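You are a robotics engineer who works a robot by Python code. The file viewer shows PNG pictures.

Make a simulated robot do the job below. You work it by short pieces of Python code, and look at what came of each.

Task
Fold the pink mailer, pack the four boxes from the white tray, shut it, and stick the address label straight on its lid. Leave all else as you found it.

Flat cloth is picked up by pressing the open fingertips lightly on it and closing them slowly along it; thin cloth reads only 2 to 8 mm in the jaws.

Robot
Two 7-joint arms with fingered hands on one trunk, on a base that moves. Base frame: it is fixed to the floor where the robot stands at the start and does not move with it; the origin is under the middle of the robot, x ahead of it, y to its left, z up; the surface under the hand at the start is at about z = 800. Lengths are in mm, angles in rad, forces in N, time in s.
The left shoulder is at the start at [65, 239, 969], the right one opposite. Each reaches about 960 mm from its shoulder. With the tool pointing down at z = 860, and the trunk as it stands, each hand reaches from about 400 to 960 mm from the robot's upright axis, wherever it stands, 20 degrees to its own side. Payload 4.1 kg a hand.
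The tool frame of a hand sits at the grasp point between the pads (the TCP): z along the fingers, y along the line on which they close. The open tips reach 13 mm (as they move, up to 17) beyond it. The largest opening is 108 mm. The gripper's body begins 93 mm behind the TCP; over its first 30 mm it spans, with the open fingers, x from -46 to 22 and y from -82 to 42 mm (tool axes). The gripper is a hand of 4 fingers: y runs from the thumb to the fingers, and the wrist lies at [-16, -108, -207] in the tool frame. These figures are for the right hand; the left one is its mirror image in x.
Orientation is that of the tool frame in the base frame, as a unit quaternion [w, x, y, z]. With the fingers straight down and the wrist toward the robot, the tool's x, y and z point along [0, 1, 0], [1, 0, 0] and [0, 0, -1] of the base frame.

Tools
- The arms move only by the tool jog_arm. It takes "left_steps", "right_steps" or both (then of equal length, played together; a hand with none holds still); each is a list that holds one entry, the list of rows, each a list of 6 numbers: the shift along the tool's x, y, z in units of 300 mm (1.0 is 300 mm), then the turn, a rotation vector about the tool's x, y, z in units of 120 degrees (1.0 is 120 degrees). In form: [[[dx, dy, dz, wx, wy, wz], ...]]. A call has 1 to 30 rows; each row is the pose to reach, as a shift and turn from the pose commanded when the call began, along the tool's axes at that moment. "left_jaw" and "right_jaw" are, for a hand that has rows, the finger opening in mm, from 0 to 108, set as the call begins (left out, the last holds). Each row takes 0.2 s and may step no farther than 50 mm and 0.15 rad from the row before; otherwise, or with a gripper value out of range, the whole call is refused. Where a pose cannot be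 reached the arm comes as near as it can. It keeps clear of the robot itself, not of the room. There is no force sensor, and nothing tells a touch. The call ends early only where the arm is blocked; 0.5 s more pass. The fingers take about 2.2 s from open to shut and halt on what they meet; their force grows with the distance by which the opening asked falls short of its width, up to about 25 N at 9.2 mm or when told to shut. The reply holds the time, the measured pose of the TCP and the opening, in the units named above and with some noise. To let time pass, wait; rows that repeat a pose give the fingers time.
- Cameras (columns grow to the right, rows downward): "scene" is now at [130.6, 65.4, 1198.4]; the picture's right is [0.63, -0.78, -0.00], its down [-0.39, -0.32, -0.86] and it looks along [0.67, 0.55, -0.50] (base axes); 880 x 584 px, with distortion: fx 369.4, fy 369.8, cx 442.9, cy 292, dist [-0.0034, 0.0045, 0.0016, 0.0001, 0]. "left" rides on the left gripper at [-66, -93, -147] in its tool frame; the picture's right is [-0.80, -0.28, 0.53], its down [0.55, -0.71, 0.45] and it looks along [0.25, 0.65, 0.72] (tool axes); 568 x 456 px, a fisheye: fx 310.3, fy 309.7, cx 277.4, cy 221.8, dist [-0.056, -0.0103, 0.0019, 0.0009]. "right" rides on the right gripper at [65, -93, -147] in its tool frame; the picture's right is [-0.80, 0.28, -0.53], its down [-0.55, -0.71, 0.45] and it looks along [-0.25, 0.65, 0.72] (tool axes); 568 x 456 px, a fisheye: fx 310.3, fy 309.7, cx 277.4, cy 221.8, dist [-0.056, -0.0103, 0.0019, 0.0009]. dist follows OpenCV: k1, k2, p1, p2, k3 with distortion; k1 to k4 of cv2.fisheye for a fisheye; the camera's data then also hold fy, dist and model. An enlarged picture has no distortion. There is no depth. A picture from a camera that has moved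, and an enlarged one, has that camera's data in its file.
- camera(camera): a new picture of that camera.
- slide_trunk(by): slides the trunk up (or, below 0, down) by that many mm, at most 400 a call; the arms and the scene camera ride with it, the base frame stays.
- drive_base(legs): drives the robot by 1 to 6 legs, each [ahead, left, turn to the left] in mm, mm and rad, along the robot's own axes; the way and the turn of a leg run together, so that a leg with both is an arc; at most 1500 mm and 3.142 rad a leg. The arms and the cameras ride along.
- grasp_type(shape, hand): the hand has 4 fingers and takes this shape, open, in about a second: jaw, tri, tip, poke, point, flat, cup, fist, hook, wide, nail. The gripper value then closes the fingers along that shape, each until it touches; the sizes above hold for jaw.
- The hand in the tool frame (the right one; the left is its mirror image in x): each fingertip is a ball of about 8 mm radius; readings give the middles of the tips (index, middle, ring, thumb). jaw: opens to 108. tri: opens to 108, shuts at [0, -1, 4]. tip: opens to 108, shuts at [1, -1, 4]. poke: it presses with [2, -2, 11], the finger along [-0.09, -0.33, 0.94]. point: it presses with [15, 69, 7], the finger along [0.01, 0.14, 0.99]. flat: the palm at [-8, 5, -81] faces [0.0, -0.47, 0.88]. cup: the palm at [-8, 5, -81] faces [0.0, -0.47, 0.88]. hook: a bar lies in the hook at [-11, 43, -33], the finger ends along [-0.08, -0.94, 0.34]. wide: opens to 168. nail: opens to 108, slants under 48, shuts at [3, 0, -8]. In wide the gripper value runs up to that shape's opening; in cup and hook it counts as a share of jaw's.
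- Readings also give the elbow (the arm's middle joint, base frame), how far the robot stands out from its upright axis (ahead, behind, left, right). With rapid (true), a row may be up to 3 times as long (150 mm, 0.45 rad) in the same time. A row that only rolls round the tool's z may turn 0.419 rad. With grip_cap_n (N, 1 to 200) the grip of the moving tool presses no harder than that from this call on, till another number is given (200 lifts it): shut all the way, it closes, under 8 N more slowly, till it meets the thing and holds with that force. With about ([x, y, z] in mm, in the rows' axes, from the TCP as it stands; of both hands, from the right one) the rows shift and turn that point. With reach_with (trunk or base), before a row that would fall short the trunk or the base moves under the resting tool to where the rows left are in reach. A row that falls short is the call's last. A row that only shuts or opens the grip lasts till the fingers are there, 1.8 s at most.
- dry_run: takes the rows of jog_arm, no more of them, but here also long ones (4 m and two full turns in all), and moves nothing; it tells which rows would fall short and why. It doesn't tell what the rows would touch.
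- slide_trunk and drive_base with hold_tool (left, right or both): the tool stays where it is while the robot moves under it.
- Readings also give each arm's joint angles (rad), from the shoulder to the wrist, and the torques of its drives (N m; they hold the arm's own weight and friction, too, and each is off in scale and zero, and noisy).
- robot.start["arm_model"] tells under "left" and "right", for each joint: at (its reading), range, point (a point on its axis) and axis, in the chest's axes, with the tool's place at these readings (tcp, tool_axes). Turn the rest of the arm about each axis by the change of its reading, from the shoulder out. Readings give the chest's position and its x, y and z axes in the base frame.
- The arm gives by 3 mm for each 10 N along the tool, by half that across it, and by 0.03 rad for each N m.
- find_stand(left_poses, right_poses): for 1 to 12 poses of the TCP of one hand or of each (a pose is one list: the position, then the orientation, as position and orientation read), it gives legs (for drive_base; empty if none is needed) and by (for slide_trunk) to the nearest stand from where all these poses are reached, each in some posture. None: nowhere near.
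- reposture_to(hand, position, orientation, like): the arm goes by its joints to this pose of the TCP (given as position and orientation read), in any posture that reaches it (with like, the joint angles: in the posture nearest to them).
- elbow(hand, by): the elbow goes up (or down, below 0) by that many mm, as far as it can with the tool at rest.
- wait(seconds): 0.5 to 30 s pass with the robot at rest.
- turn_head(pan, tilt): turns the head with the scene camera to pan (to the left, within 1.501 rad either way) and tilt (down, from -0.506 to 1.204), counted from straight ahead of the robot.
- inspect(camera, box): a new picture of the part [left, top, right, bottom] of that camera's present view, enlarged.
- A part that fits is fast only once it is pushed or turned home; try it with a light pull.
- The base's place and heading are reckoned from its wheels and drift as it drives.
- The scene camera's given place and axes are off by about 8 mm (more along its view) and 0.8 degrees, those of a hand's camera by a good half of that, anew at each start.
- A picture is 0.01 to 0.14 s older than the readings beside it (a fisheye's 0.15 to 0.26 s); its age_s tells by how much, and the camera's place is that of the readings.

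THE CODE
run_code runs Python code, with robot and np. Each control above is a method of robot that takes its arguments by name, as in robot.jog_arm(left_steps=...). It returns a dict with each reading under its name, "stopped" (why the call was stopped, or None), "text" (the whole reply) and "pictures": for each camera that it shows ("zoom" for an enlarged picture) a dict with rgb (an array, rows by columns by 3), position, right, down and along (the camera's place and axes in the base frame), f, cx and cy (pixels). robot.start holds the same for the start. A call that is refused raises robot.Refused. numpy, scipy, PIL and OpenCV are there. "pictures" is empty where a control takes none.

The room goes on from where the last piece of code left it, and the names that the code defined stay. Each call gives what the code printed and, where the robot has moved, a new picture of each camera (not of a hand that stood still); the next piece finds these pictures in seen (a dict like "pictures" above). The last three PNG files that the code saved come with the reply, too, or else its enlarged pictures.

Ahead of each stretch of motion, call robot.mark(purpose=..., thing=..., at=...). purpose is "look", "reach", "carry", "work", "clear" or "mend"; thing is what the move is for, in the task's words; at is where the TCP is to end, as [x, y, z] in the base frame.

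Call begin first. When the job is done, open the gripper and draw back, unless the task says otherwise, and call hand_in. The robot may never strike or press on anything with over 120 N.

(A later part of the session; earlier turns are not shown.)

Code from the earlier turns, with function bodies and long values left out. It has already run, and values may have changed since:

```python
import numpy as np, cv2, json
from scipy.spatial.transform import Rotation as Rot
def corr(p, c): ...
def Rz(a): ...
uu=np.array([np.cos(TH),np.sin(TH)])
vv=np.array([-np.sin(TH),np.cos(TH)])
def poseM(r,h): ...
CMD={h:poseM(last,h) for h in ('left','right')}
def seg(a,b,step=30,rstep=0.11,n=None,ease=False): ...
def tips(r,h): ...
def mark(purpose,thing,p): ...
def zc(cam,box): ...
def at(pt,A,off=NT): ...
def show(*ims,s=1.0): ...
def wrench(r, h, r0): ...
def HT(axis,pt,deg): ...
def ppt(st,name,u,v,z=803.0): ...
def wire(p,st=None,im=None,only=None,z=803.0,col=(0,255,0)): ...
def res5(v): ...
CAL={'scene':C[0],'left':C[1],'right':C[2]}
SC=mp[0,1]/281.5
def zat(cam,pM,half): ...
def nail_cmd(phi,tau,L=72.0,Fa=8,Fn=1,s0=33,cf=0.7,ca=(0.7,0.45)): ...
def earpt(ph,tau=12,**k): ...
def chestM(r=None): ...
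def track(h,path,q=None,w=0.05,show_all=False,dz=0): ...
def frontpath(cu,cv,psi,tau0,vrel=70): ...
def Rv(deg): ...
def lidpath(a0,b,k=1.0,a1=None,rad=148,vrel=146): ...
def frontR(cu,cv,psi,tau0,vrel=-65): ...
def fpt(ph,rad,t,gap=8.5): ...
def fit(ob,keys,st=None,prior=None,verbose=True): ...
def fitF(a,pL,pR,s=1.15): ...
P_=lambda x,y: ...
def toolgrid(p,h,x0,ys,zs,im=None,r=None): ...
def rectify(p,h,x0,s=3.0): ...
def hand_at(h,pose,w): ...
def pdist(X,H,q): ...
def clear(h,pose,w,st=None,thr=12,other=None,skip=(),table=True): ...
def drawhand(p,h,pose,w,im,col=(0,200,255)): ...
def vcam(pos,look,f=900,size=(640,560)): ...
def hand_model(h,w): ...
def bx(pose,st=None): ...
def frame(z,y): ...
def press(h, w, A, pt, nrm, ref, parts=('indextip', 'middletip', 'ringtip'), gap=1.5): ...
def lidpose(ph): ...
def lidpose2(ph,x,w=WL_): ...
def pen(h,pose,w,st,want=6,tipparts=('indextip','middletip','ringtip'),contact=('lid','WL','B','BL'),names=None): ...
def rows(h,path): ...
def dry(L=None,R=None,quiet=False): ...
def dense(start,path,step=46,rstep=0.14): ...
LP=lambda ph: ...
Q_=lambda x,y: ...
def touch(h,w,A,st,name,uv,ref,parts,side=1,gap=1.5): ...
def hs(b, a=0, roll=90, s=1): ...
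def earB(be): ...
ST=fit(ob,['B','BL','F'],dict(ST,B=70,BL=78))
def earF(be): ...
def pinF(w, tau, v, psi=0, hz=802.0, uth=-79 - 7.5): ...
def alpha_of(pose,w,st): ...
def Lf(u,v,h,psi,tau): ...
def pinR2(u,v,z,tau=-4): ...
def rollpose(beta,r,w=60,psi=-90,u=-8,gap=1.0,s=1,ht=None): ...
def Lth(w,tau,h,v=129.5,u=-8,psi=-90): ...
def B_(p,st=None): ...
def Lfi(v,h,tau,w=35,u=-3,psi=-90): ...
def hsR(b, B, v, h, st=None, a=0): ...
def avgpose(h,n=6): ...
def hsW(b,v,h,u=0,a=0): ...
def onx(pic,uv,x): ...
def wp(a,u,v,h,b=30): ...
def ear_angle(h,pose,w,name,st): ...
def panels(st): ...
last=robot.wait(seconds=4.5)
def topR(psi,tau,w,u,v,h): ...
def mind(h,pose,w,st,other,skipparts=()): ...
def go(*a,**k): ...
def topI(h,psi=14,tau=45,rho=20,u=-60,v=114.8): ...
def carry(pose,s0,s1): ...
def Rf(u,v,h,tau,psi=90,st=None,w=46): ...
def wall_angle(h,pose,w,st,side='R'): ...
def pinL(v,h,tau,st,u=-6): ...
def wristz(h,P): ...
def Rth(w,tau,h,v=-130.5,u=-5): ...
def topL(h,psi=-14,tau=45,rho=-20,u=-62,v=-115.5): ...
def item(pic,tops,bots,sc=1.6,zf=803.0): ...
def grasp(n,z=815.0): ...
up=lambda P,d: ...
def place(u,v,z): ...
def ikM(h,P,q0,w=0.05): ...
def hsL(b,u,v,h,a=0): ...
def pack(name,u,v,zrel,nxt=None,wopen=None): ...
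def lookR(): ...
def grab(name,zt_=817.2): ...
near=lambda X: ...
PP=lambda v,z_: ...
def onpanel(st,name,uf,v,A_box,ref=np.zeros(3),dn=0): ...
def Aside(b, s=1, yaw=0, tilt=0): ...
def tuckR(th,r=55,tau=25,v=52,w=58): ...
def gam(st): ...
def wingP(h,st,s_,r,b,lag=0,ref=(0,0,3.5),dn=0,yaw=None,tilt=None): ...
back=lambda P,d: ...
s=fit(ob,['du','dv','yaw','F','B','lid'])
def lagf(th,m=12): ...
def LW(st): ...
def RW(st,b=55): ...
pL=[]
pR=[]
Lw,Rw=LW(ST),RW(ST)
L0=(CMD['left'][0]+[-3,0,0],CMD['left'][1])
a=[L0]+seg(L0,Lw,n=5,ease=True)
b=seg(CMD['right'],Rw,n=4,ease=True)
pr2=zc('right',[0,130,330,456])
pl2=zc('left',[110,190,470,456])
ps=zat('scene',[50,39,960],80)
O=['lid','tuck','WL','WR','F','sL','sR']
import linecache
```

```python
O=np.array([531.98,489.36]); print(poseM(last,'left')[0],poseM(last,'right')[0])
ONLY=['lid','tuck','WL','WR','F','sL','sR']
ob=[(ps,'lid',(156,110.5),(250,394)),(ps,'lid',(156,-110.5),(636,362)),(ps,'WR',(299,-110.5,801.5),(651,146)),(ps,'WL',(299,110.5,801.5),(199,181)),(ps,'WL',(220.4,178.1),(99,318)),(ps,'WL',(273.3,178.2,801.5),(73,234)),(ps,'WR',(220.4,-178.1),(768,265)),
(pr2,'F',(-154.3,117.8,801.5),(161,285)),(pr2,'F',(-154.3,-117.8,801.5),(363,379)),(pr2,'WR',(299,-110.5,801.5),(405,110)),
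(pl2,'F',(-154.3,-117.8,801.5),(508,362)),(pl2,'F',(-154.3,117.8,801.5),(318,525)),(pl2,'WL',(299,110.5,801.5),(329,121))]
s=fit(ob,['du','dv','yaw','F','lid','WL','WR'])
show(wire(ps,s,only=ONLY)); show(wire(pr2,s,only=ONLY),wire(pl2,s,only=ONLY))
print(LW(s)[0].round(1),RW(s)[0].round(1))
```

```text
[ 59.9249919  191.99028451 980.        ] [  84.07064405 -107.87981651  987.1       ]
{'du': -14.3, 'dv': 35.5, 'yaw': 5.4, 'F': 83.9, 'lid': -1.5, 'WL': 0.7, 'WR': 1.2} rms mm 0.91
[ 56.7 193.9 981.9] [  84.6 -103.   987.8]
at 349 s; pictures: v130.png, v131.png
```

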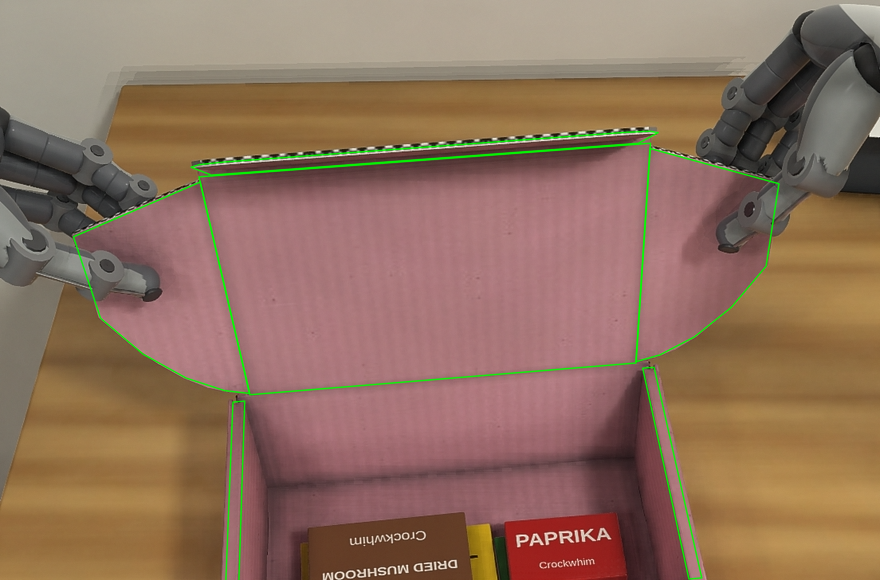

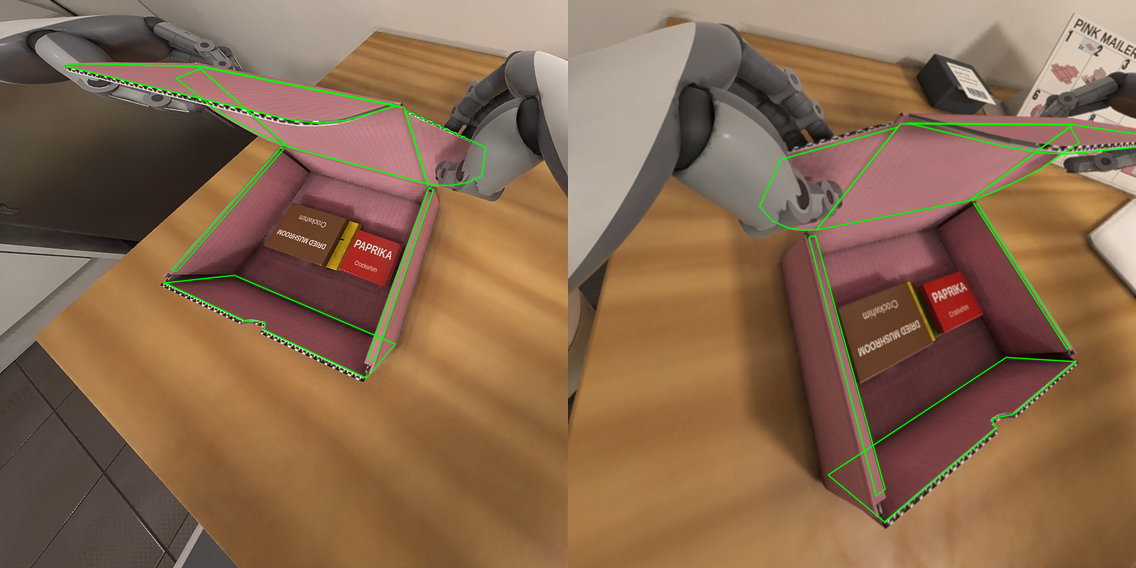

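```python
ST.update(s); ST['WL']=0; ST['WR']=0
Lw,Rw=LW(ST),RW(ST)
Lw=(Lw[0]+[1.2,-2,1.5],Lw[1]); Rw=(Rw[0]+[-1,0,0.5],Rw[1])
mark('reach','both wings of the pink mailer lid',Lw[0])
r=go([Lw]*4,[Rw]*4,lj=0,rj=0,grip_cap_n=22)
pL=[];pR=[]
ts=np.arange(1,17)/16; ts=0.5*ts+0.5*(3*ts**2-2*ts**3)
for t in ts:
    st=dict(ST,WL=72*t,WR=33*t,lid=ST['lid']+3*t)
    a,b=LW(st),RW(st); pL.append((a[0]+[1.2,-2,1.5],a[1])); pR.append((b[0]+[-1,0,0.5],b[1]))
print(max(np.linalg.norm(Rot.from_matrix(a[1].T@b[1]).as_rotvec()) for a,b in zip(pL[:-1],pL[1:])))
ok=dry(pL,pR)
if ok and r['left_gripper_width']<6 and r['right_gripper_width']<6:
    mark('work','fold both wings of the lid inward',pL[-1][0])
    r=go(pL,pR); ST.update(st)
pr2=zc('right',[0,130,330,456]); pl2=zc('left',[110,130,470,456]); ps=zat('scene',[50,39,940],85)
show(wire(ps,only=ONLY)); show(wire(pr2,only=ONLY),wire(pl2,only=ONLY))
```

```text
time: 350.8 | left joints allow a turn about the tool's z of: [6.109, -2.967] | right joints allow a turn about the tool's z of: [2.793, -0.349] | stopped: None
  left pos [ 58.2 194.4 983.4] err [-0.3  2.4  0. ] [ 0.1 -0.1  0.1] w 0.0 q [ 0.62  1.18 -0.89  2.01  0.88 -0.41  1.58] tq [22.05, 13.93, 14.04, 3.54, -0.93, 1.34, 0.16]
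     tips tool [[-9.5, 5.6, 5.7], [10.1, 4.8, 5.3], [29.2, 5.2, 0.6], [-0.1, -10.7, 4.5]] idx [ 64.9 184.8 987.6] thumb [ 47.7 189.6 981.5]
  right pos [  85.4 -102.3  987.8] err [ 1.   0.6 -0.4] [-0.2 -0.3 -0.2] w 0.0 q [ 1.1   1.04 -1.27  1.93  0.94 -0.65  1.5 ] tq [17.51, 11.66, 11.77, 2.41, -0.99, 1.36, -0.11]
     tips tool [[8.9, 4.9, 5.8], [-10.5, 5.0, 4.7], [-27.2, 4.9, 0.5], [0.2, -12.0, 4.5]] idx [ 89.4 -91.3 987.9] thumb [  73.1 -100.7  984.9]
0.13175804181268505
every row is in reach
time: 354.4 | left joints allow a turn about the tool's z of: [4.014, -0.524] | right joints allow a turn about the tool's z of: [0.873, -6.283] | stopped: None
  left pos [ 12.9 160.  985.3] err [-3.8  0.4  1.6] [ 0.3  0.  -0.1] w 0.0 q [ 0.42  0.16 -0.72  1.95 -0.77 -1.95  2.33] tq [16.45, 0.12, 4.59, 5.39, -0.64, 0.12, 0.25]
     tips tool [[-10.8, 1.6, 4.1], [8.0, 3.4, 4.3], [27.4, 4.3, 0.0], [-0.6, -10.3, 3.1]] idx [ 22.5 161.5 991.8] thumb [ 15.7 149.7 983.9]
  right pos [  55.8 -100.5  989.3] err [-2.  -1.   0.8] [-0.2 -0.3  0.3] w 0.0 q [ 0.95  0.82 -1.19  2.15  0.3  -1.53  2.38] tq [14.29, 11.58, 10.18, 3.24, -1.1, -0.72, 0.11]
     tips tool [[4.1, 2.8, 2.8], [-10.4, 4.4, 4.1], [-27.8, 3.9, 0.9], [1.1, -10.3, 3.1]] idx [ 61.1 -98.4 989.4] thumb [ 49.5 -91.9 987.4]
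at 354 s; pictures: scene, right, left, v132.png, v133.png
```

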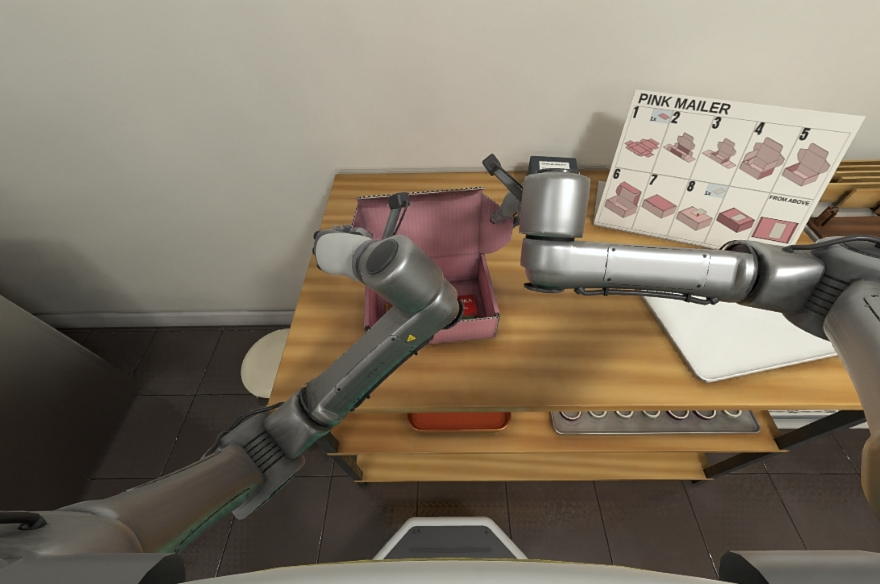

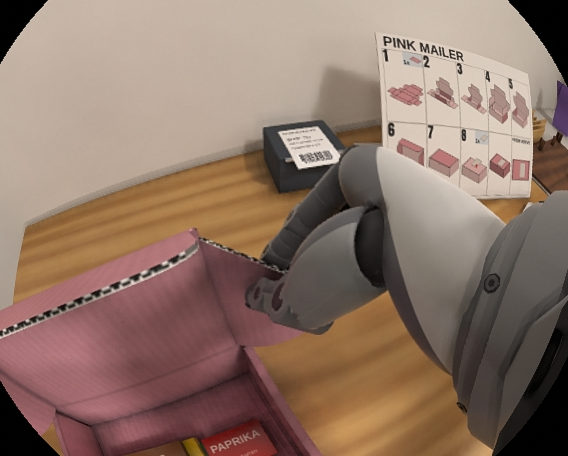

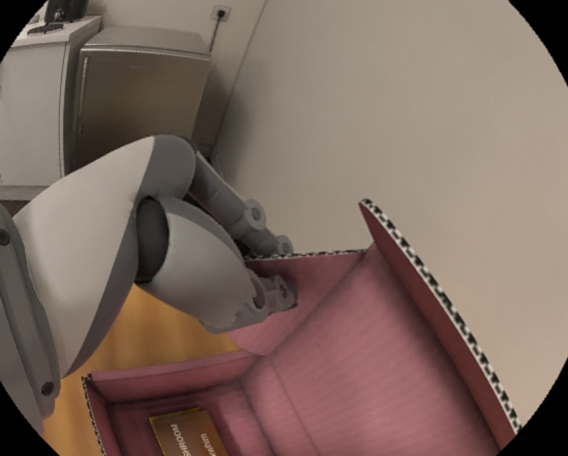

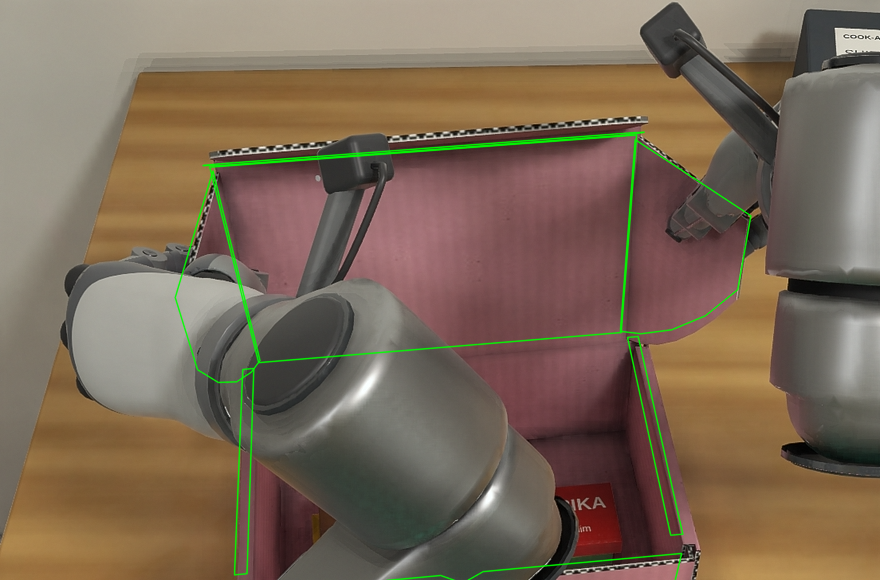

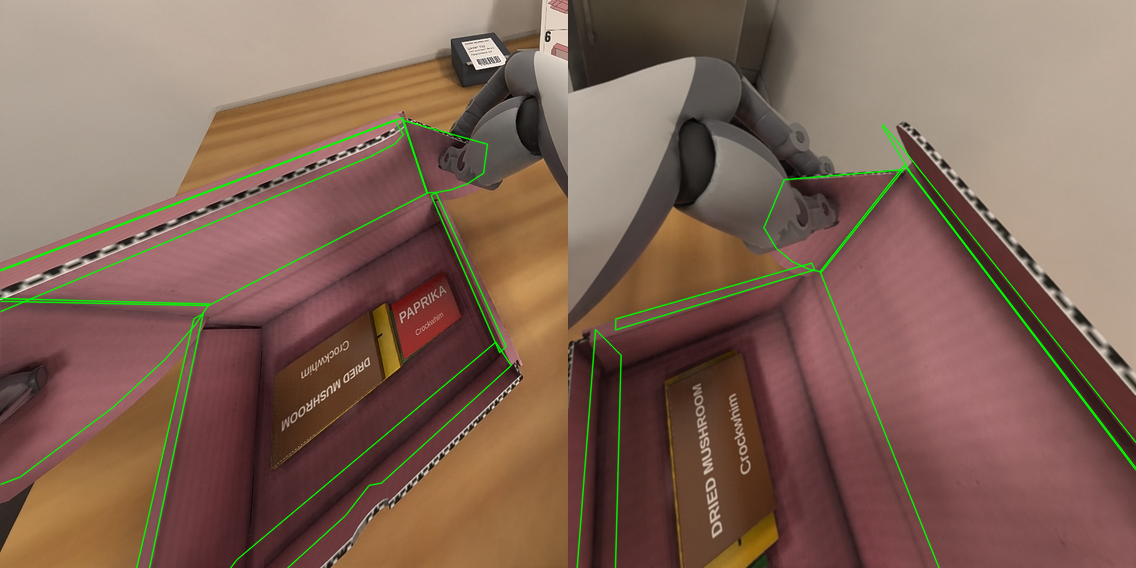

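```python
pl=corr(seen['left'],CAL['left']); pr=corr(seen['right'],CAL['right'])
ob=[(ps,'WR',(299,-110.5,801.5),(638,137)),(ps,'WR',(273.3,-178.2,801.5),(752,216)),(ps,'WR',(220.4,-178.1),(738,297)),(ps,'lid',(156,-110.5),(623,340)),(ps,'WL',(299,110.5,801.5),(217,172)),
(pr2,'F',(-154.3,-117.8,801.5),(521,378)),(pr2,'WR',(299,-110.5,801.5),(408,121)),(pr2,'lid',(156,-110.5),(428,197)),(pr2,'lid',(156,110.5),(205,316)),(pr2,'F',(-143,0,801.5),(379,512)),
(pl,'F',(-154.3,117.8,801.5),(84,378)),(pl,'WL',(299,110.5,801.5),(364,251)),(pl,'lid',(156,110.5),(264,356)),
(pr2,'WL',(220.4,178.1),(2,502))]
s=fit(ob,['du','dv','yaw','F','lid','WL','WR','pitch','roll'])
s=fit(ob,['du','dv','yaw','F','lid','WL','WR'])
show(wire(pl,s,only=ONLY),wire(pr,s,only=ONLY)); show(wire(pr2,s,only=ONLY),wire(pl2,s,only=ONLY))
def inpanel(st,name,p):
    x=(np.linalg.inv(panels(st)[name][0])@np.r_[p,1])[:3]; return np.array([x[0]/SC-156,abs(x[1])/SC-110.5,x[2]-801.5]).round(1)
for h,n in (('left','WL'),('right','WR')): print(h,[inpanel(s,n,t) for t in tips(last,h)],inpanel(s,n,CMD[h][0]+CMD[h][1]@[0,0,3.5]))
```

```text
{'du': -23.5, 'dv': 32.6, 'yaw': 6.2, 'F': 83.2, 'lid': -0.7, 'WL': 72.1, 'WR': 37.4, 'pitch': 0.4, 'roll': -0.3} rms mm 1.38
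{'du': -23.0, 'dv': 32.4, 'yaw': 6.1, 'F': 83.1, 'lid': -1.4, 'WL': 71.1, 'WR': 37.2} rms mm 1.45
left [array([110.4,  29.9,  -3.4]), array([94.4, 39.9, -3.2]), array([80.2, 53.8, -1.3]), array([102.1,  33.5,   9.5])] [100.2  31.8  -1. ]
right [array([108.6,  32.6,  -4.2]), array([98.9, 43.5, -4.6]), array([90.9, 59.2, -2.2]), array([106. ,  32.9,   9. ])] [104.8  33.   -2.4]
at 354 s; pictures: v134.png, v135.png
```

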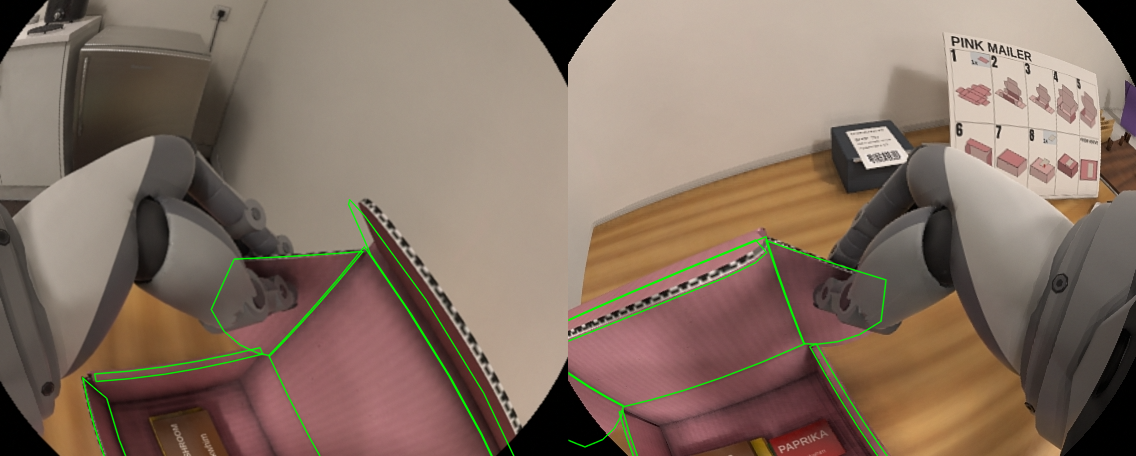

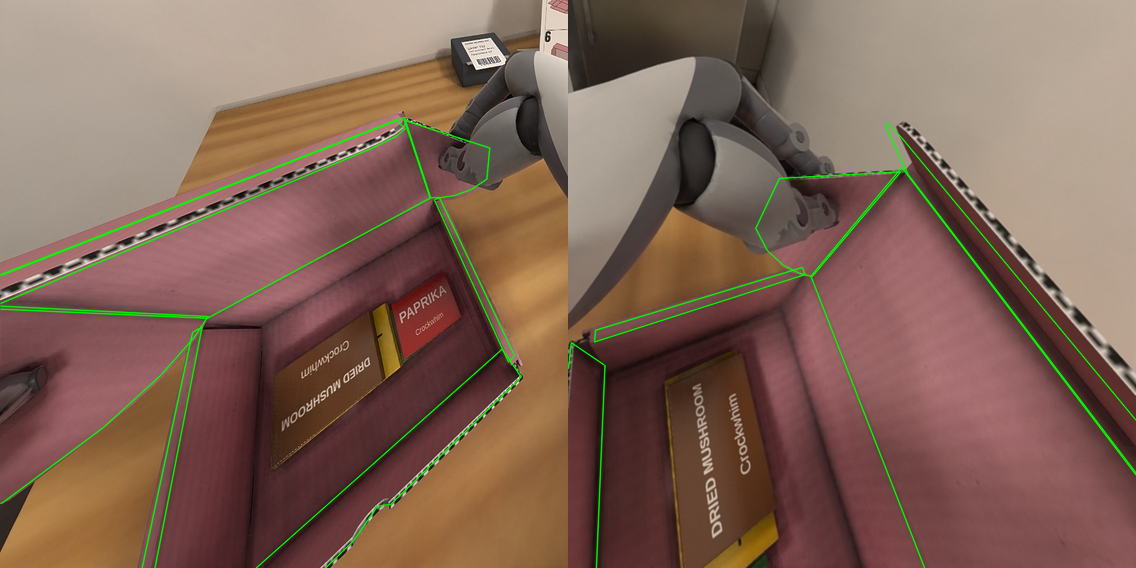

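```python
ST.update(s); ST['tuck']=50
Rx=lambda d: Rot.from_euler('x',d,degrees=True).as_matrix()
Ry=lambda d: Rot.from_euler('y',d,degrees=True).as_matrix()
def Lpush(st,tau,w,s_,r,bias=0,b=35,gap=0.0):
    A=Rz(np.radians(st['yaw']))@Aside(b,1,st['WL'],-gam(st))@Rx(tau)@Ry(bias)
    return touch('left',w,A,st,'WL',(156+s_,110.5+r),[10,w/2+8,4],('indextip','middletip','ringtip'),side=1,gap=gap)
P=Lpush(ST,-12,-7,94,40); print(P[0].round(1),CMD['left'][0].round(1),np.degrees(Rot.from_matrix(P[1].T@CMD['left'][1]).as_rotvec()).round(1))
P=Lpush(ST,12,-7,94,40); print(P[0].round(1),np.degrees(Rot.from_matrix(P[1].T@CMD['left'][1]).as_rotvec()).round(1))
for tau in (30,45,60):
  for bias in (-10,0,10):
    st=dict(ST,WL=102,WR=102,lid=4)
    P=Lpush(st,tau,36,88,33,bias); Q=wingP('right',st,105,33,55)
    tp=[inpanel(st,'WL',P[0]+P[1]@np.array(t)) for t in ([-9,26,4],[10,26,4],[28,26,0],[1,-26,3])]
    print(tau,bias,P[0].round(0),wristz('left',P).round(0),tp,clear('left',P,36,st,other=(Q,3)))
print(wristz('right',Q).round(0),clear('right',Q,3,st))
```

```text
[ 15.4 162.5 985.7] [ 16.7 159.6 983.7] [ 1.6 -2.1 -6.7]
[ 14.2 163.7 986.8] [-22.4  -3.5  -6.2]
30 -10 [  4. 126. 984.] [-207.   65. 1064.] [array([105. ,  24.6,  -8.9]), array([88. , 33. , -7.3]), array([73.3, 44.2, -7.7]), array([111.3,  51.2,  36.5])] {'WL': 'middletip -1', 'HAND': 'cam-wrist -22'}
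30 0 [  6. 125. 984.] [-192.   72. 1097.] [array([103.6,  22.1,  -7.3]), array([88. , 33. , -7.3]), array([75.2, 46.2, -9.3]), array([110.8,  49.9,  37.2])] {'WL': 'indextip -2', 'HAND': 'cam-wrist -40'}
30 10 [  7. 127. 984.] [-172.   80. 1127.] [array([101.7,  19.9,  -7.3]), array([88. , 33. , -8.9]), array([ 77.5,  47.8, -12.5]), array([110.1,  48.7,  36.4])] {'WL': 'indextip -1', 'HAND': 'cam-wrist -30'}
45 -10 [ -1. 129. 987.] [-223.  127. 1061.] [array([104.7,  24.2,  -9.6]), array([88. , 33. , -7.3]), array([73.2, 44.1, -7.9]), array([117.3,  59.7,  27.7])] {'WL': 'middletip -2'}
45 0 [  1. 129. 987.] [-208.  135. 1093.] [array([103.6,  22.1,  -7.3]), array([88. , 33. , -7.3]), array([ 74.8,  45.7, -10.1]), array([116.9,  58.6,  28.8])] {'WL': 'indextip -2', 'HAND': 'cam-wrist 15'}
45 10 [  2. 130. 987.] [-188.  143. 1124.] [array([102. ,  20.3,  -7.3]), array([88. , 33. , -9.6]), array([ 76.9,  46.9, -14.6]), array([116.3,  57.7,  27.5])] {'WL': 'indextip -1', 'HAND': 'cam-wrist 11'}
60 -10 [ -6. 135. 988.] [-225.  190. 1049.] [array([104.3,  23.6, -10.2]), array([88. , 33. , -7.3]), array([73.1, 43.9, -8. ]), array([121.8,  66. ,  16.5])] {'WL': 'middletip -1'}
60 0 [ -4. 134. 988.] [-209.  199. 1081.] [array([103.6,  22.1,  -7.3]), array([88. , 33. , -7.3]), array([ 74.4,  45. , -10.8]), array([121.6,  65.2,  17.8])] {'WL': 'indextip -2'}
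60 10 [ -3. 135. 988.] [-189.  207. 1111.] [array([102.4,  20.9,  -7.3]), array([ 88. ,  33. , -10.2]), array([ 76. ,  45.7, -16.3]), array([121.1,  64.5,  16.3])] {'WL': 'indextip -1'}
[ -97.   54. 1143.] {'tuck': 'thenar 8', 'WR': 'indextip 1'}
at 354 s; pictures: none, as the robot has not moved
```

```python
N=20
def blend(P,P0,C0,f):
    # carry the start mismatch (C0 vs model P0), fading by f
    dR=Rot.from_matrix(P0[1].T@C0[1]).as_rotvec()
    return (P[0]+f*(C0[0]-P0[0]),P[1]@Rot.from_rotvec(dR*f).as_matrix())
L0=Lpush(ST,-12,-4,94,40); R0=wingP('right',ST,105,33,55,lag=8.5)
print((CMD['left'][0]-L0[0]).round(1),(CMD['right'][0]-R0[0]).round(1),np.degrees(Rot.from_matrix(R0[1].T@CMD['right'][1]).as_rotvec()).round(1))
pL=[];pR=[];sts=[]
for k in range(1,N+1):
    I=lambda xs,ys: float(np.interp(k,xs,ys))
    w=min(36,-4+10*k)
    st=dict(ST,WL=I([0,4,9,14],[71,84,97,102]),WR=I([0,3,7,18,20],[37.2,41,52,98,102]),lid=I([0,8,20],[ST['lid'],1,5]))
    tau=I([0,2,4,12,14],[-12,-9,-1,46,52]); f=(tau+12)/64
    a=Lpush(st,tau,w,94-6*f,40-7*f,bias=-8*f,gap=I([0,4],[0,1.0])); a=blend(a,L0,CMD['left'],I([0,6],[1,0]))
    b=wingP('right',st,105,33,55,lag=I([0,10,20],[8.5,5,2])); b=blend(b,R0,CMD['right'],I([0,8],[1,0])); b=up(b,I([0,6],[0,-1.5]))
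    pL.append(a);pR.append(b);sts.append(st)
    print(k,round(st['WL']),round(st['WR']),a[0].round(0),clear('left',a,w,st,other=(b,3)),'|',b[0].round(0),clear('right',b,3,st,skip=['WR']))
for p,c in ((pL,CMD['left']),(pR,CMD['right'])): print(max(np.linalg.norm(Rot.from_matrix(a[1].T@b[1]).as_rotvec()) for a,b in zip([c]+p[:-1],p)))
dry(pL,pR); qL=track('left',pL); qR=track('right',pR,show_all=True)
```

```text
[ 1.3 -1.4 -1.8] [ 1.8 -1.3 -0.4] [-1.6  2.1 -1.2]
1 74 38 [ 15. 153. 983.] {'WL': 'ringtip -5'} | [ 56. -99. 988.] {}
2 78 40 [ 14. 146. 983.] {'WL': 'ringtip -4'} | [ 55. -98. 988.] {}
3 81 41 [ 13. 140. 983.] {'WL': 'ringtip -3'} | [ 54. -98. 988.] {}
4 84 44 [ 13. 133. 984.] {'WL': 'ringtip -2'} | [ 51. -97. 987.] {}
5 87 46 [ 11. 132. 985.] {'WL': 'ringtip -1'} | [ 49. -96. 987.] {}
6 89 49 [  9. 131. 986.] {'WL': 'middletip -1'} | [ 47. -95. 987.] {}
7 92 52 [  8. 130. 987.] {'WL': 'middletip -1'} | [ 45. -93. 987.] {}
8 94 56 [  7. 130. 988.] {'WL': 'middletip -0'} | [ 43. -91. 987.] {}
9 97 60 [  6. 129. 988.] {'WL': 'middletip -1'} | [ 41. -89. 987.] {}
10 98 65 [  4. 130. 988.] {'WL': 'middletip -1'} | [ 39. -87. 986.] {}
11 99 69 [  2. 131. 989.] {'WL': 'middletip -1'} | [ 37. -85. 986.] {}
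12 100 73 [  0. 132. 989.] {'WL': 'middletip -1'} | [ 35. -83. 986.] {}
13 101 77 [ -1. 132. 989.] {'WL': 'middletip -0'} | [ 33. -81. 986.] {}
14 102 81 [ -1. 133. 988.] {'WL': 'middletip -0'} | [ 32. -78. 986.] {}
15 102 85 [ -2. 133. 988.] {'WL': 'middletip -0'} | [ 31. -76. 985.] {}
16 102 90 [ -3. 133. 988.] {'WL': 'middletip -1'} | [ 30. -73. 985.] {}
17 102 94 [ -3. 133. 988.] {'WL': 'middletip -0'} | [ 29. -71. 985.] {'tuck': 'thenar 11'}
18 102 98 [ -4. 133. 987.] {'WL': 'middletip -1'} | [ 28. -69. 985.] {'tuck': 'thenar 10'}
19 102 100 [ -5. 132. 987.] {'WL': 'middletip -0'} | [ 28. -67. 985.] {'tuck': 'thenar 9'}
20 102 102 [ -5. 132. 987.] {'WL': 'middletip -1'} | [ 27. -66. 984.] {'tuck': 'thenar 7'}
0.09216353982559841
0.06799974116621804
right hand would fall short: row 17, 18, 19, 20 (row 17: the arm would meet the robot's body; short by 4.0 mm and 0.105 rad; the last pose is in reach with the trunk moved by -100.0 mm; with reach_with the robot looks for a place from which the rows are in reach)
left fingertips at the last pose, as now bent (base frame): [[477.0, 613.0, 994.0], [472.0, 607.0, 975.0], [464.0, 602.0, 959.0], [472.0, 599.0, 990.0]]
right fingertips at the last pose, as now bent (base frame): [[589.0, 440.0, 984.0], [580.0, 436.0, 974.0], [564.0, 432.0, 965.0], [583.0, 452.0, 982.0]]
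max err 0.0 min margin 0.16 end q [ 0.01 -0.07 -0.4   2.22 -0.46 -1.16  2.14] elbow [-492.  196.  857.]
    [ 56. -99. 988.] e 0.0 m 0.38 [ 0.84  0.72 -1.04  2.13  0.25 -1.61  2.25] [-229. -435. 1062.]
    [ 55. -98. 988.] e 0.0 m 0.34 [ 0.75  0.63 -0.93  2.12  0.19 -1.67  2.14] [-242. -413. 1026.]
    [ 54. -98. 988.] e 0.0 m 0.3 [ 0.69  0.54 -0.85  2.1   0.12 -1.71  2.04] [-254. -390.  997.]
    [ 51. -97. 987.] e 0.0 m 0.24 [ 0.64  0.44 -0.77  2.08  0.03 -1.77  1.95] [-264. -360.  970.]
    [ 49. -96. 987.] e 0.0 m 0.2 [ 0.6   0.34 -0.7   2.06 -0.07 -1.81  1.87] [-276. -327.  948.]
    [ 47. -95. 987.] e 0.0 m 0.18 [ 0.56  0.24 -0.64  2.03 -0.18 -1.83  1.78] [-289. -292.  931.]
    [ 45. -93. 987.] e 0.0 m 0.17 [ 0.53  0.13 -0.58  2.   -0.29 -1.83  1.7 ] [-301. -257.  919.]
    [ 43. -91. 987.] e 0.0 m 0.17 [ 0.5   0.03 -0.53  1.96 -0.42 -1.84  1.65] [-313. -219.  912.]
    [ 41. -89. 987.] e 0.0 m 0.19 [ 0.48 -0.07 -0.49  1.92 -0.55 -1.82  1.62] [-325. -186.  909.]
    [ 39. -87. 986.] e 0.0 m 0.2 [ 0.47 -0.14 -0.46  1.88 -0.65 -1.81  1.61] [-335. -159.  909.]
    [ 37. -85. 986.] e 0.0 m 0.2 [ 0.46 -0.2  -0.44  1.85 -0.74 -1.8   1.63] [-341. -139.  911.]
    [ 35. -83. 986.] e 0.0 m 0.16 [ 0.46 -0.24 -0.42  1.81 -0.82 -1.8   1.67] [-346. -123.  914.]
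    [ 33. -81. 986.] e 0.0 m 0.12 [ 0.46 -0.28 -0.41  1.77 -0.88 -1.8   1.72] [-348. -111.  918.]
    [ 32. -78. 986.] e 0.0 m 0.09 [ 0.47 -0.31 -0.4   1.73 -0.94 -1.82  1.77] [-349. -100.  922.]
    [ 31. -76. 985.] e 0.0 m 0.07 [ 0.48 -0.34 -0.39  1.69 -0.99 -1.83  1.82] [-349.  -90.  927.]
    [ 30. -73. 985.] e 0.0 m 0.04 [ 0.49 -0.36 -0.38  1.64 -1.03 -1.85  1.88] [-348.  -82.  932.]
    [ 29. -71. 985.] e 0.0 m 0.02 [ 0.51 -0.38 -0.37  1.6  -1.07 -1.87  1.94] [-346.  -73.  937.]
    [ 28. -69. 985.] e 0.9 m 0.0 [ 0.53 -0.4  -0.35  1.55 -1.1  -1.9   2.  ] [-343.  -66.  943.]
    [ 28. -67. 985.] e 2.3 m 0.0 [ 0.54 -0.4  -0.35  1.53 -1.1  -1.92  2.04] [-341.  -66.  944.]
    [ 27. -66. 984.] e 3.7 m 0.0 [ 0.55 -0.4  -0.35  1.51 -1.11 -1.93  2.07] [-339.  -65.  946.]
max err 3.7 min margin 0.0 end q [ 0.55 -0.4  -0.35  1.51 -1.11 -1.93  2.07] elbow [-339.  -65.  946.]
at 354 s; pictures: scene
```

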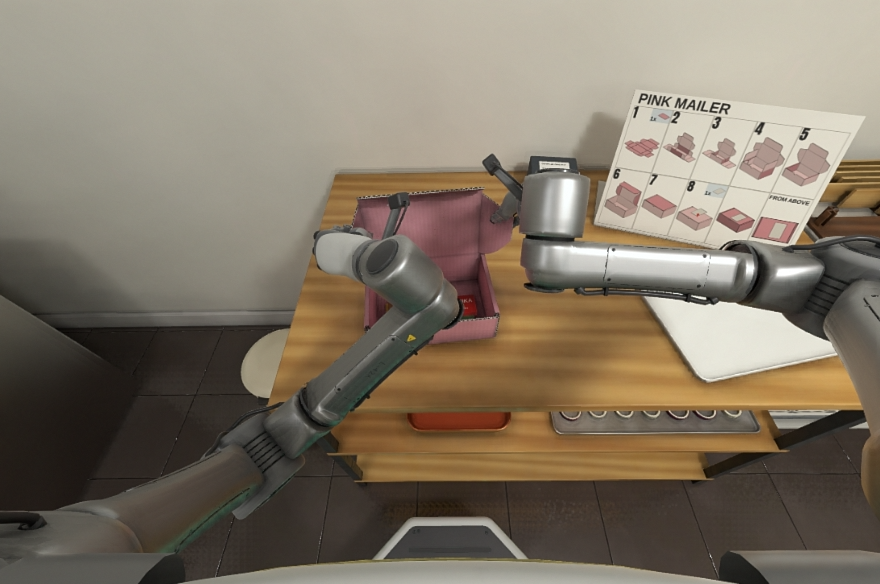

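```python
def planB(tauE=52,lagE=2,bE=55,WRE=102,lidE=5,N=20,biasE=-8,verbose=False,tauR=0):
    pL=[];pR=[];sts=[]
    for k in range(1,N+1):
        I=lambda xs,ys: float(np.interp(k,xs,ys))
        w=min(36,-4+10*k)
        st=dict(ST,WL=I([0,4,9,14],[71,84,97,102]),WR=I([0,3,7,18,20],[37.2,41,52,WRE-4,WRE]),lid=I([0,8,20],[ST['lid'],1,lidE]))
        tau=I([0,2,4,12,14],[-12,-9,-1,tauE-6,tauE]); f=(tau+12)/(tauE+12)
        a=Lpush(st,tau,w,94-6*f,40-7*f,bias=biasE*f,gap=I([0,4],[0,1.0])); a=blend(a,L0,CMD['left'],I([0,6],[1,0]))
        b=wingP('right',st,105,33,I([0,20],[55,bE]),lag=I([0,10,20],[8.5,5,lagE])); b=blend(b,R0,CMD['right'],I([0,8],[1,0])); b=up(b,I([0,6],[0,-1.5]))
        pL.append(a);pR.append(b);sts.append(st)
        if verbose: print(k,round(st['WL']),round(st['WR']),a[0].round(0),clear('left',a,w,st,other=(b,3)),'|',b[0].round(0),clear('right',b,3,st,skip=['WR']))
    return pL,pR,sts
def dry1(L=None,R=None):
    kw={}
    if L and R:
        n=max(len(L),len(R)); L=L+[L[-1]]*(n-len(L)); R=R+[R[-1]]*(n-len(R))
    sub=lambda P: P if len(P)<=30 else [P[i] for i in np.round(np.linspace(0,len(P)-1,30)).astype(int)]
    if L: kw['left_steps']=[rows('left',sub(L))]
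    if R: kw['right_steps']=[rows('right',sub(R))]
    t=robot.dry_run(**kw)['text']; return ' / '.join(l[:230] for l in t.split('\n') if 'fingertips' not in l)
for kw in (dict(tauE=68),dict(lagE=-8),dict(bE=45),dict(bE=35),dict(bE=65),dict(tauE=68,lagE=-5,bE=45),dict(lidE=12,lagE=-4)):
    a,b,_=planB(**kw); print(kw,dry1(a,b))
```

```text
{'tauE': 68} right hand would fall short: row 17, 18, 19, 20 (row 17: the arm would meet the robot's body; short by 4.0 mm and 0.105 rad; the last pose is in reach with the trunk moved by -100.0 mm; with reach_with the robot looks for a place 
{'lagE': -8} right hand would fall short: row 20 (row 20: the arm would meet the robot's body; short by 3.0 mm and 0.052 rad; the last pose is in reach with the trunk moved by -50.0 mm; with reach_with the robot looks for a place from which th
{'bE': 45} right hand would fall short: row 20 (row 20: the arm would meet the robot's body; short by 3.0 mm and 0.07 rad; the last pose is in reach with the trunk moved by -150.0 mm; with reach_with the robot looks for a place from which th
{'bE': 35} every row is in reach
{'bE': 65} right hand would fall short: row 15, 16, 17, 18, 19, 20 (row 15: the arm would meet the robot's body; short by 4.0 mm and 0.105 rad; the last pose is in reach with the trunk moved by -50.0 mm; with reach_with the robot looks for a
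{'tauE': 68, 'lagE': -5, 'bE': 45} every row is in reach
{'lidE': 12, 'lagE': -4} every row is in reach
at 354 s; pictures: scene
```

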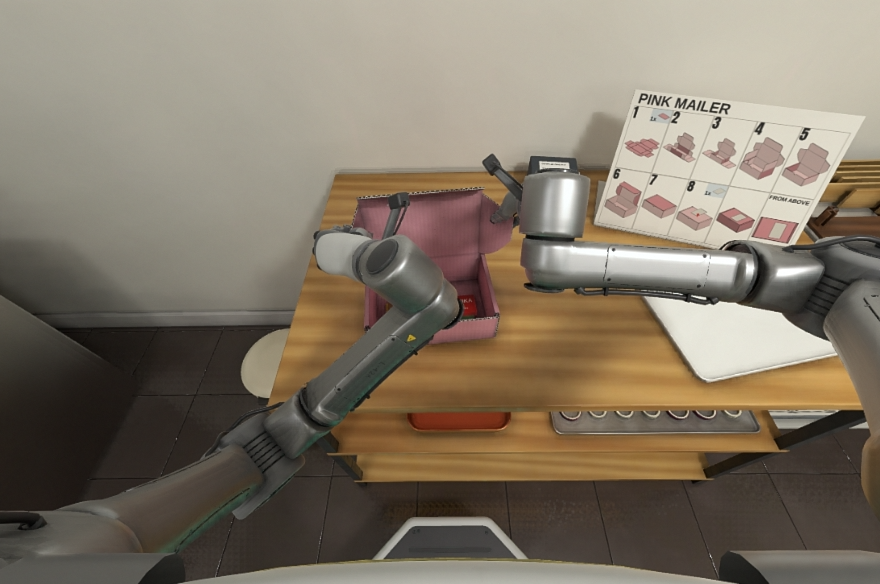

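```python
def planC(st0,g1,n,tauE=52,bR=55,lagR=-1,WL=102,WR=102,biasE=-8,dz=-1.5,tau1=None,bias1=None,verbose=False):
    pL=[];pR=[];sts=[]; g0=gam(st0)
    for t in np.arange(1,n+1)/n:
        g=g0+(g1-g0)*t
        st=dict(st0,lid=90+g-st0['B'],WL=float(np.interp(g,[g0,16,30,45],[st0['WL'],WL,WL,WL-4])) if g0<16 else WL,WR=float(np.interp(g,[g0,16,30,45],[st0['WR'],WR,WR,WR-4])) if g0<16 else WR)
        a=Lpush(st,tauE+((tau1 or tauE)-tauE)*t,36,88,33,bias=biasE+((biasE if bias1 is None else bias1)-biasE)*t,gap=1.0)
        b=up(wingP('right',st,105,33,bR,lag=lagR),dz)
        pL.append(a);pR.append(b);sts.append(st)
        if verbose: print(round(g),round(st['WL']),a[0].round(0),wristz('left',a).round(0),clear('left',a,36,st,other=(b,3),skip=['WL']),'|',b[0].round(0),wristz('right',b).round(0),clear('right',b,3,st,skip=['WR']))
    return pL,pR,sts
a,b,sts=planB(WRE=96,lidE=9,lagE=0,bE=53); print(dry1(a,b))
a2,b2,sts2=planC(sts[-1],45,10,bR=53,verbose=True); print(dry1(a+a2,b+b2))
```

```text
every row is in reach
11 102 [-19. 131. 979.] [-248.  157. 1020.] {} | [ 13. -70. 978.] [-149.   39. 1107.] {}
15 102 [-25. 130. 974.] [-256.  156. 1001.] {} | [  7. -69. 974.] [-158.   45. 1095.] {}
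19 102 [-31. 130. 969.] [-264.  155.  981.] {} | [  1. -69. 970.] [-170.   46. 1081.] {}
22 102 [-37. 129. 964.] [-270.  155.  961.] {} | [ -5. -70. 965.] [-183.   44. 1066.] {}
26 102 [-42. 128. 958.] [-274.  154.  940.] {} | [-11. -70. 960.] [-195.   43. 1050.] {}
30 102 [-47. 128. 952.] [-277.  154.  919.] {} | [-16. -71. 955.] [-205.   42. 1033.] {}
34 101 [-52. 128. 946.] [-279.  158.  898.] {} | [-21. -72. 949.] [-217.   38. 1014.] {}
37 100 [-56. 129. 939.] [-280.  163.  877.] {} | [-25. -73. 943.] [-226.   34.  995.] {}
41 99 [-60. 129. 932.] [-278.  167.  857.] {'sL': 'ringtip 12'} | [-29. -74. 937.] [-235.   31.  974.] {}
45 98 [-64. 129. 925.] [-276.  172.  837.] {'F': 'thenar 10', 'oL': 'ringtip 7', 'sL': 'ringtip 7', 'iL': 'ringtip 10', 'table': 'wrist 7'} | [-33. -75. 930.] [-242.   27.  953.] {'oR': 'ringtip 11', 'sR': 'ringtip 11', 'iR': 'ringtip 11'}
left hand would fall short: row 26, 27, 28, 29, 30 (row 26: joint 7 at its end (1 is at the shoulder); short by 3.0 mm and 0.017 rad; another posture of the arm reaches the last pose; with reach_with the robot looks for a place fr
at 354 s; pictures: scene
```

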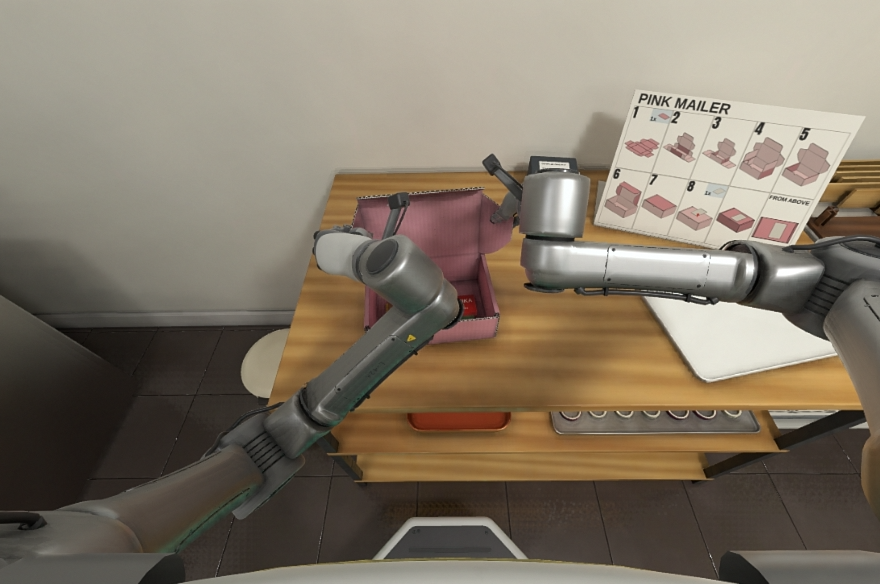

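```python
a,b,sts=planB(WRE=96,lidE=8,lagE=0,bE=53); t=dry1(a,b); print(t)
if 'every row' in t:
    mark('work','fold both wings of the lid inward',b[-1][0])
    r=go(a,b,lj=36); ST.update(sts[-1])
pl=corr(robot.camera(camera='left')['pictures']['left'],CAL['left']); pr=corr(robot.camera(camera='right')['pictures']['right'],CAL['right']); ps=zat('scene',[20,39,920],85)
show(wire(ps,only=ONLY)); show(wire(pl,only=ONLY),wire(pr,only=ONLY),s=1.5)
```

```text
every row is in reach
time: 359.4 | left joints allow a turn about the tool's z of: [6.283, -1.396] | right joints allow a turn about the tool's z of: [0.0, -4.014] | stopped: None
  left pos [-13.1 132.6 982.5] err [-2.4  0.8 -1.3] [0.2 0.2 0.3] w 35.2 q [ 0.08  0.29 -0.64  2.22 -0.54 -1.21  2.6 ] tq [12.44, 1.62, 3.54, 8.94, -1.1, 1.17, 0.0]
     tips tool [[-9.4, 24.2, 5.2], [10.4, 25.6, 4.0], [27.6, 26.7, 0.3], [1.4, -26.9, 2.4]] idx [  5.6 151.2 980.6] thumb [-24.  109.6 991.4]
  right pos [ 19.5 -70.3 982. ] err [-2.1  0.3  0.1] [-0.3 -0.  -0. ] w 0.0 q [ 0.52 -0.15 -0.63  1.7  -0.85 -2.02  2.16] tq [12.38, -9.3, 1.24, 6.87, -0.04, 0.49, -0.11]
     tips tool [[8.7, 3.7, 4.1], [-8.5, 2.6, 3.3], [-27.2, 1.8, -0.3], [1.0, -9.5, 2.5]] idx [ 28.6 -74.  984.9] thumb [ 21.9 -60.8 980.9]
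at 359 s; pictures: scene, right, left, v136.png, v137.png
```

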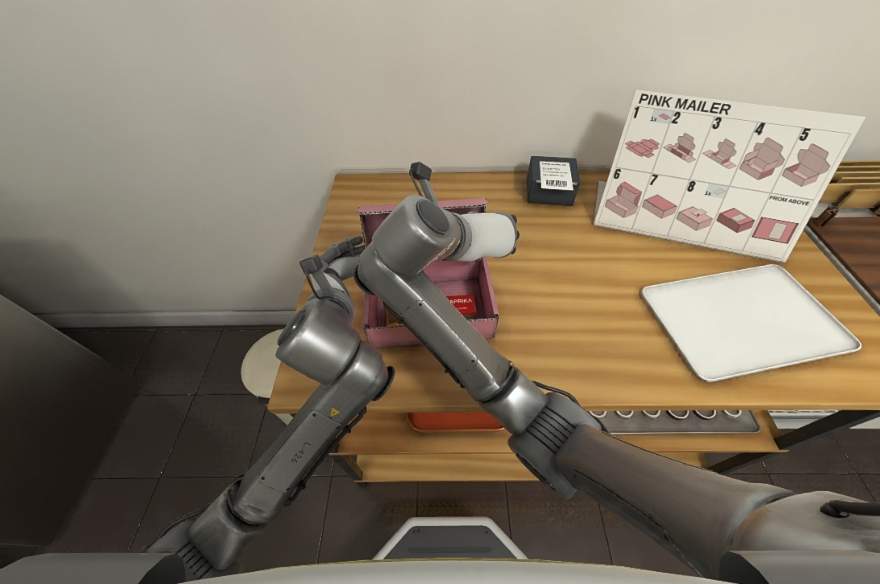

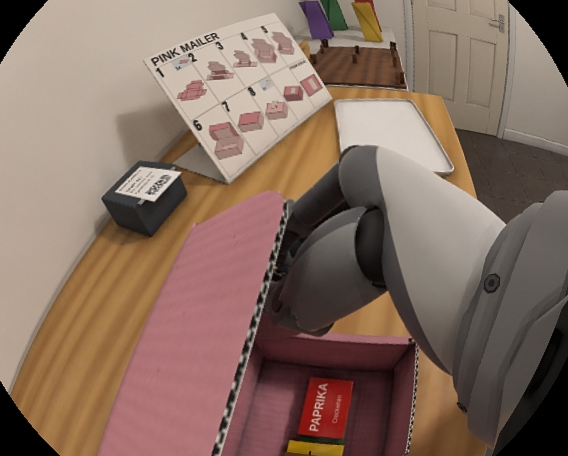

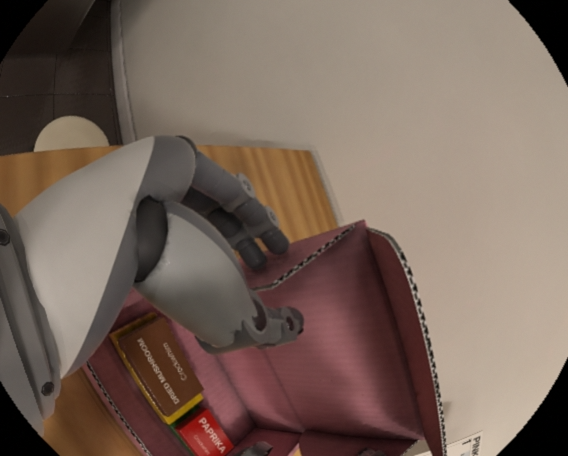

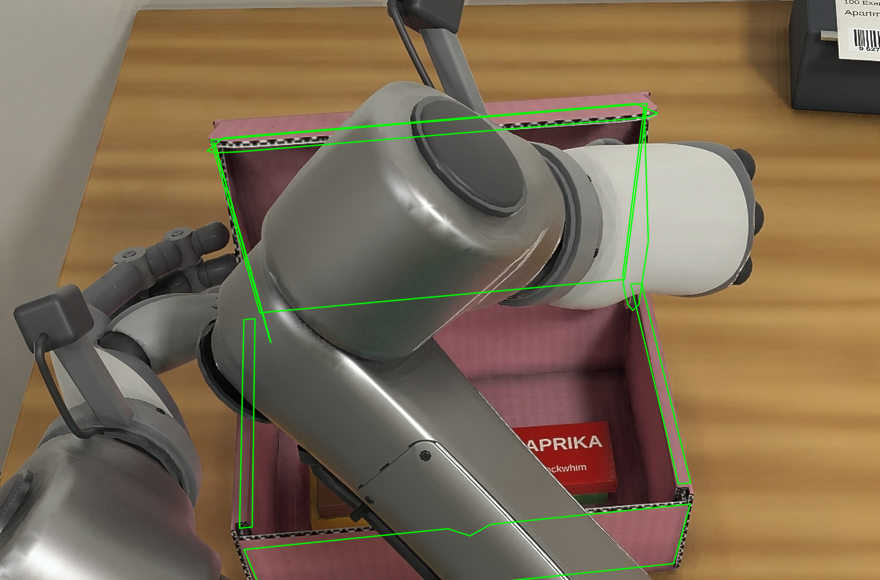

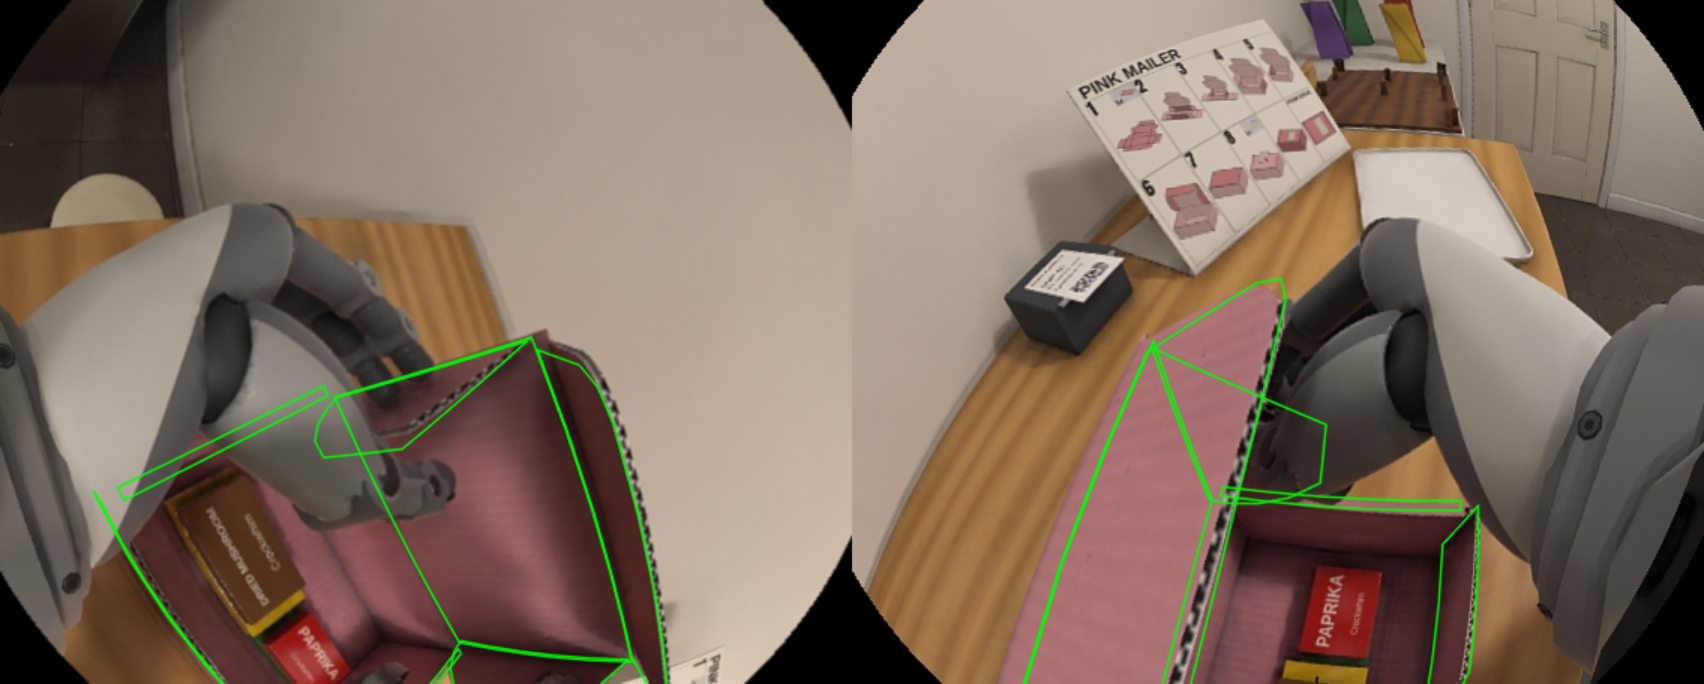

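```python
pl2=zc('left',[190,200,446,456]); pr2=zc('right',[200,230,430,420])
ps2=zat('scene',[20,-65,930],30)
show(pl2['rgb'],pr2['rgb']); show(wire(pl2,only=ONLY),wire(pr2,only=ONLY)); show(wire(ps2,only=ONLY))
print(pr2['rgb'].shape)
```

```text
(568, 568, 3)
at 359 s; pictures: v138.png, v139.png, v140.png
```

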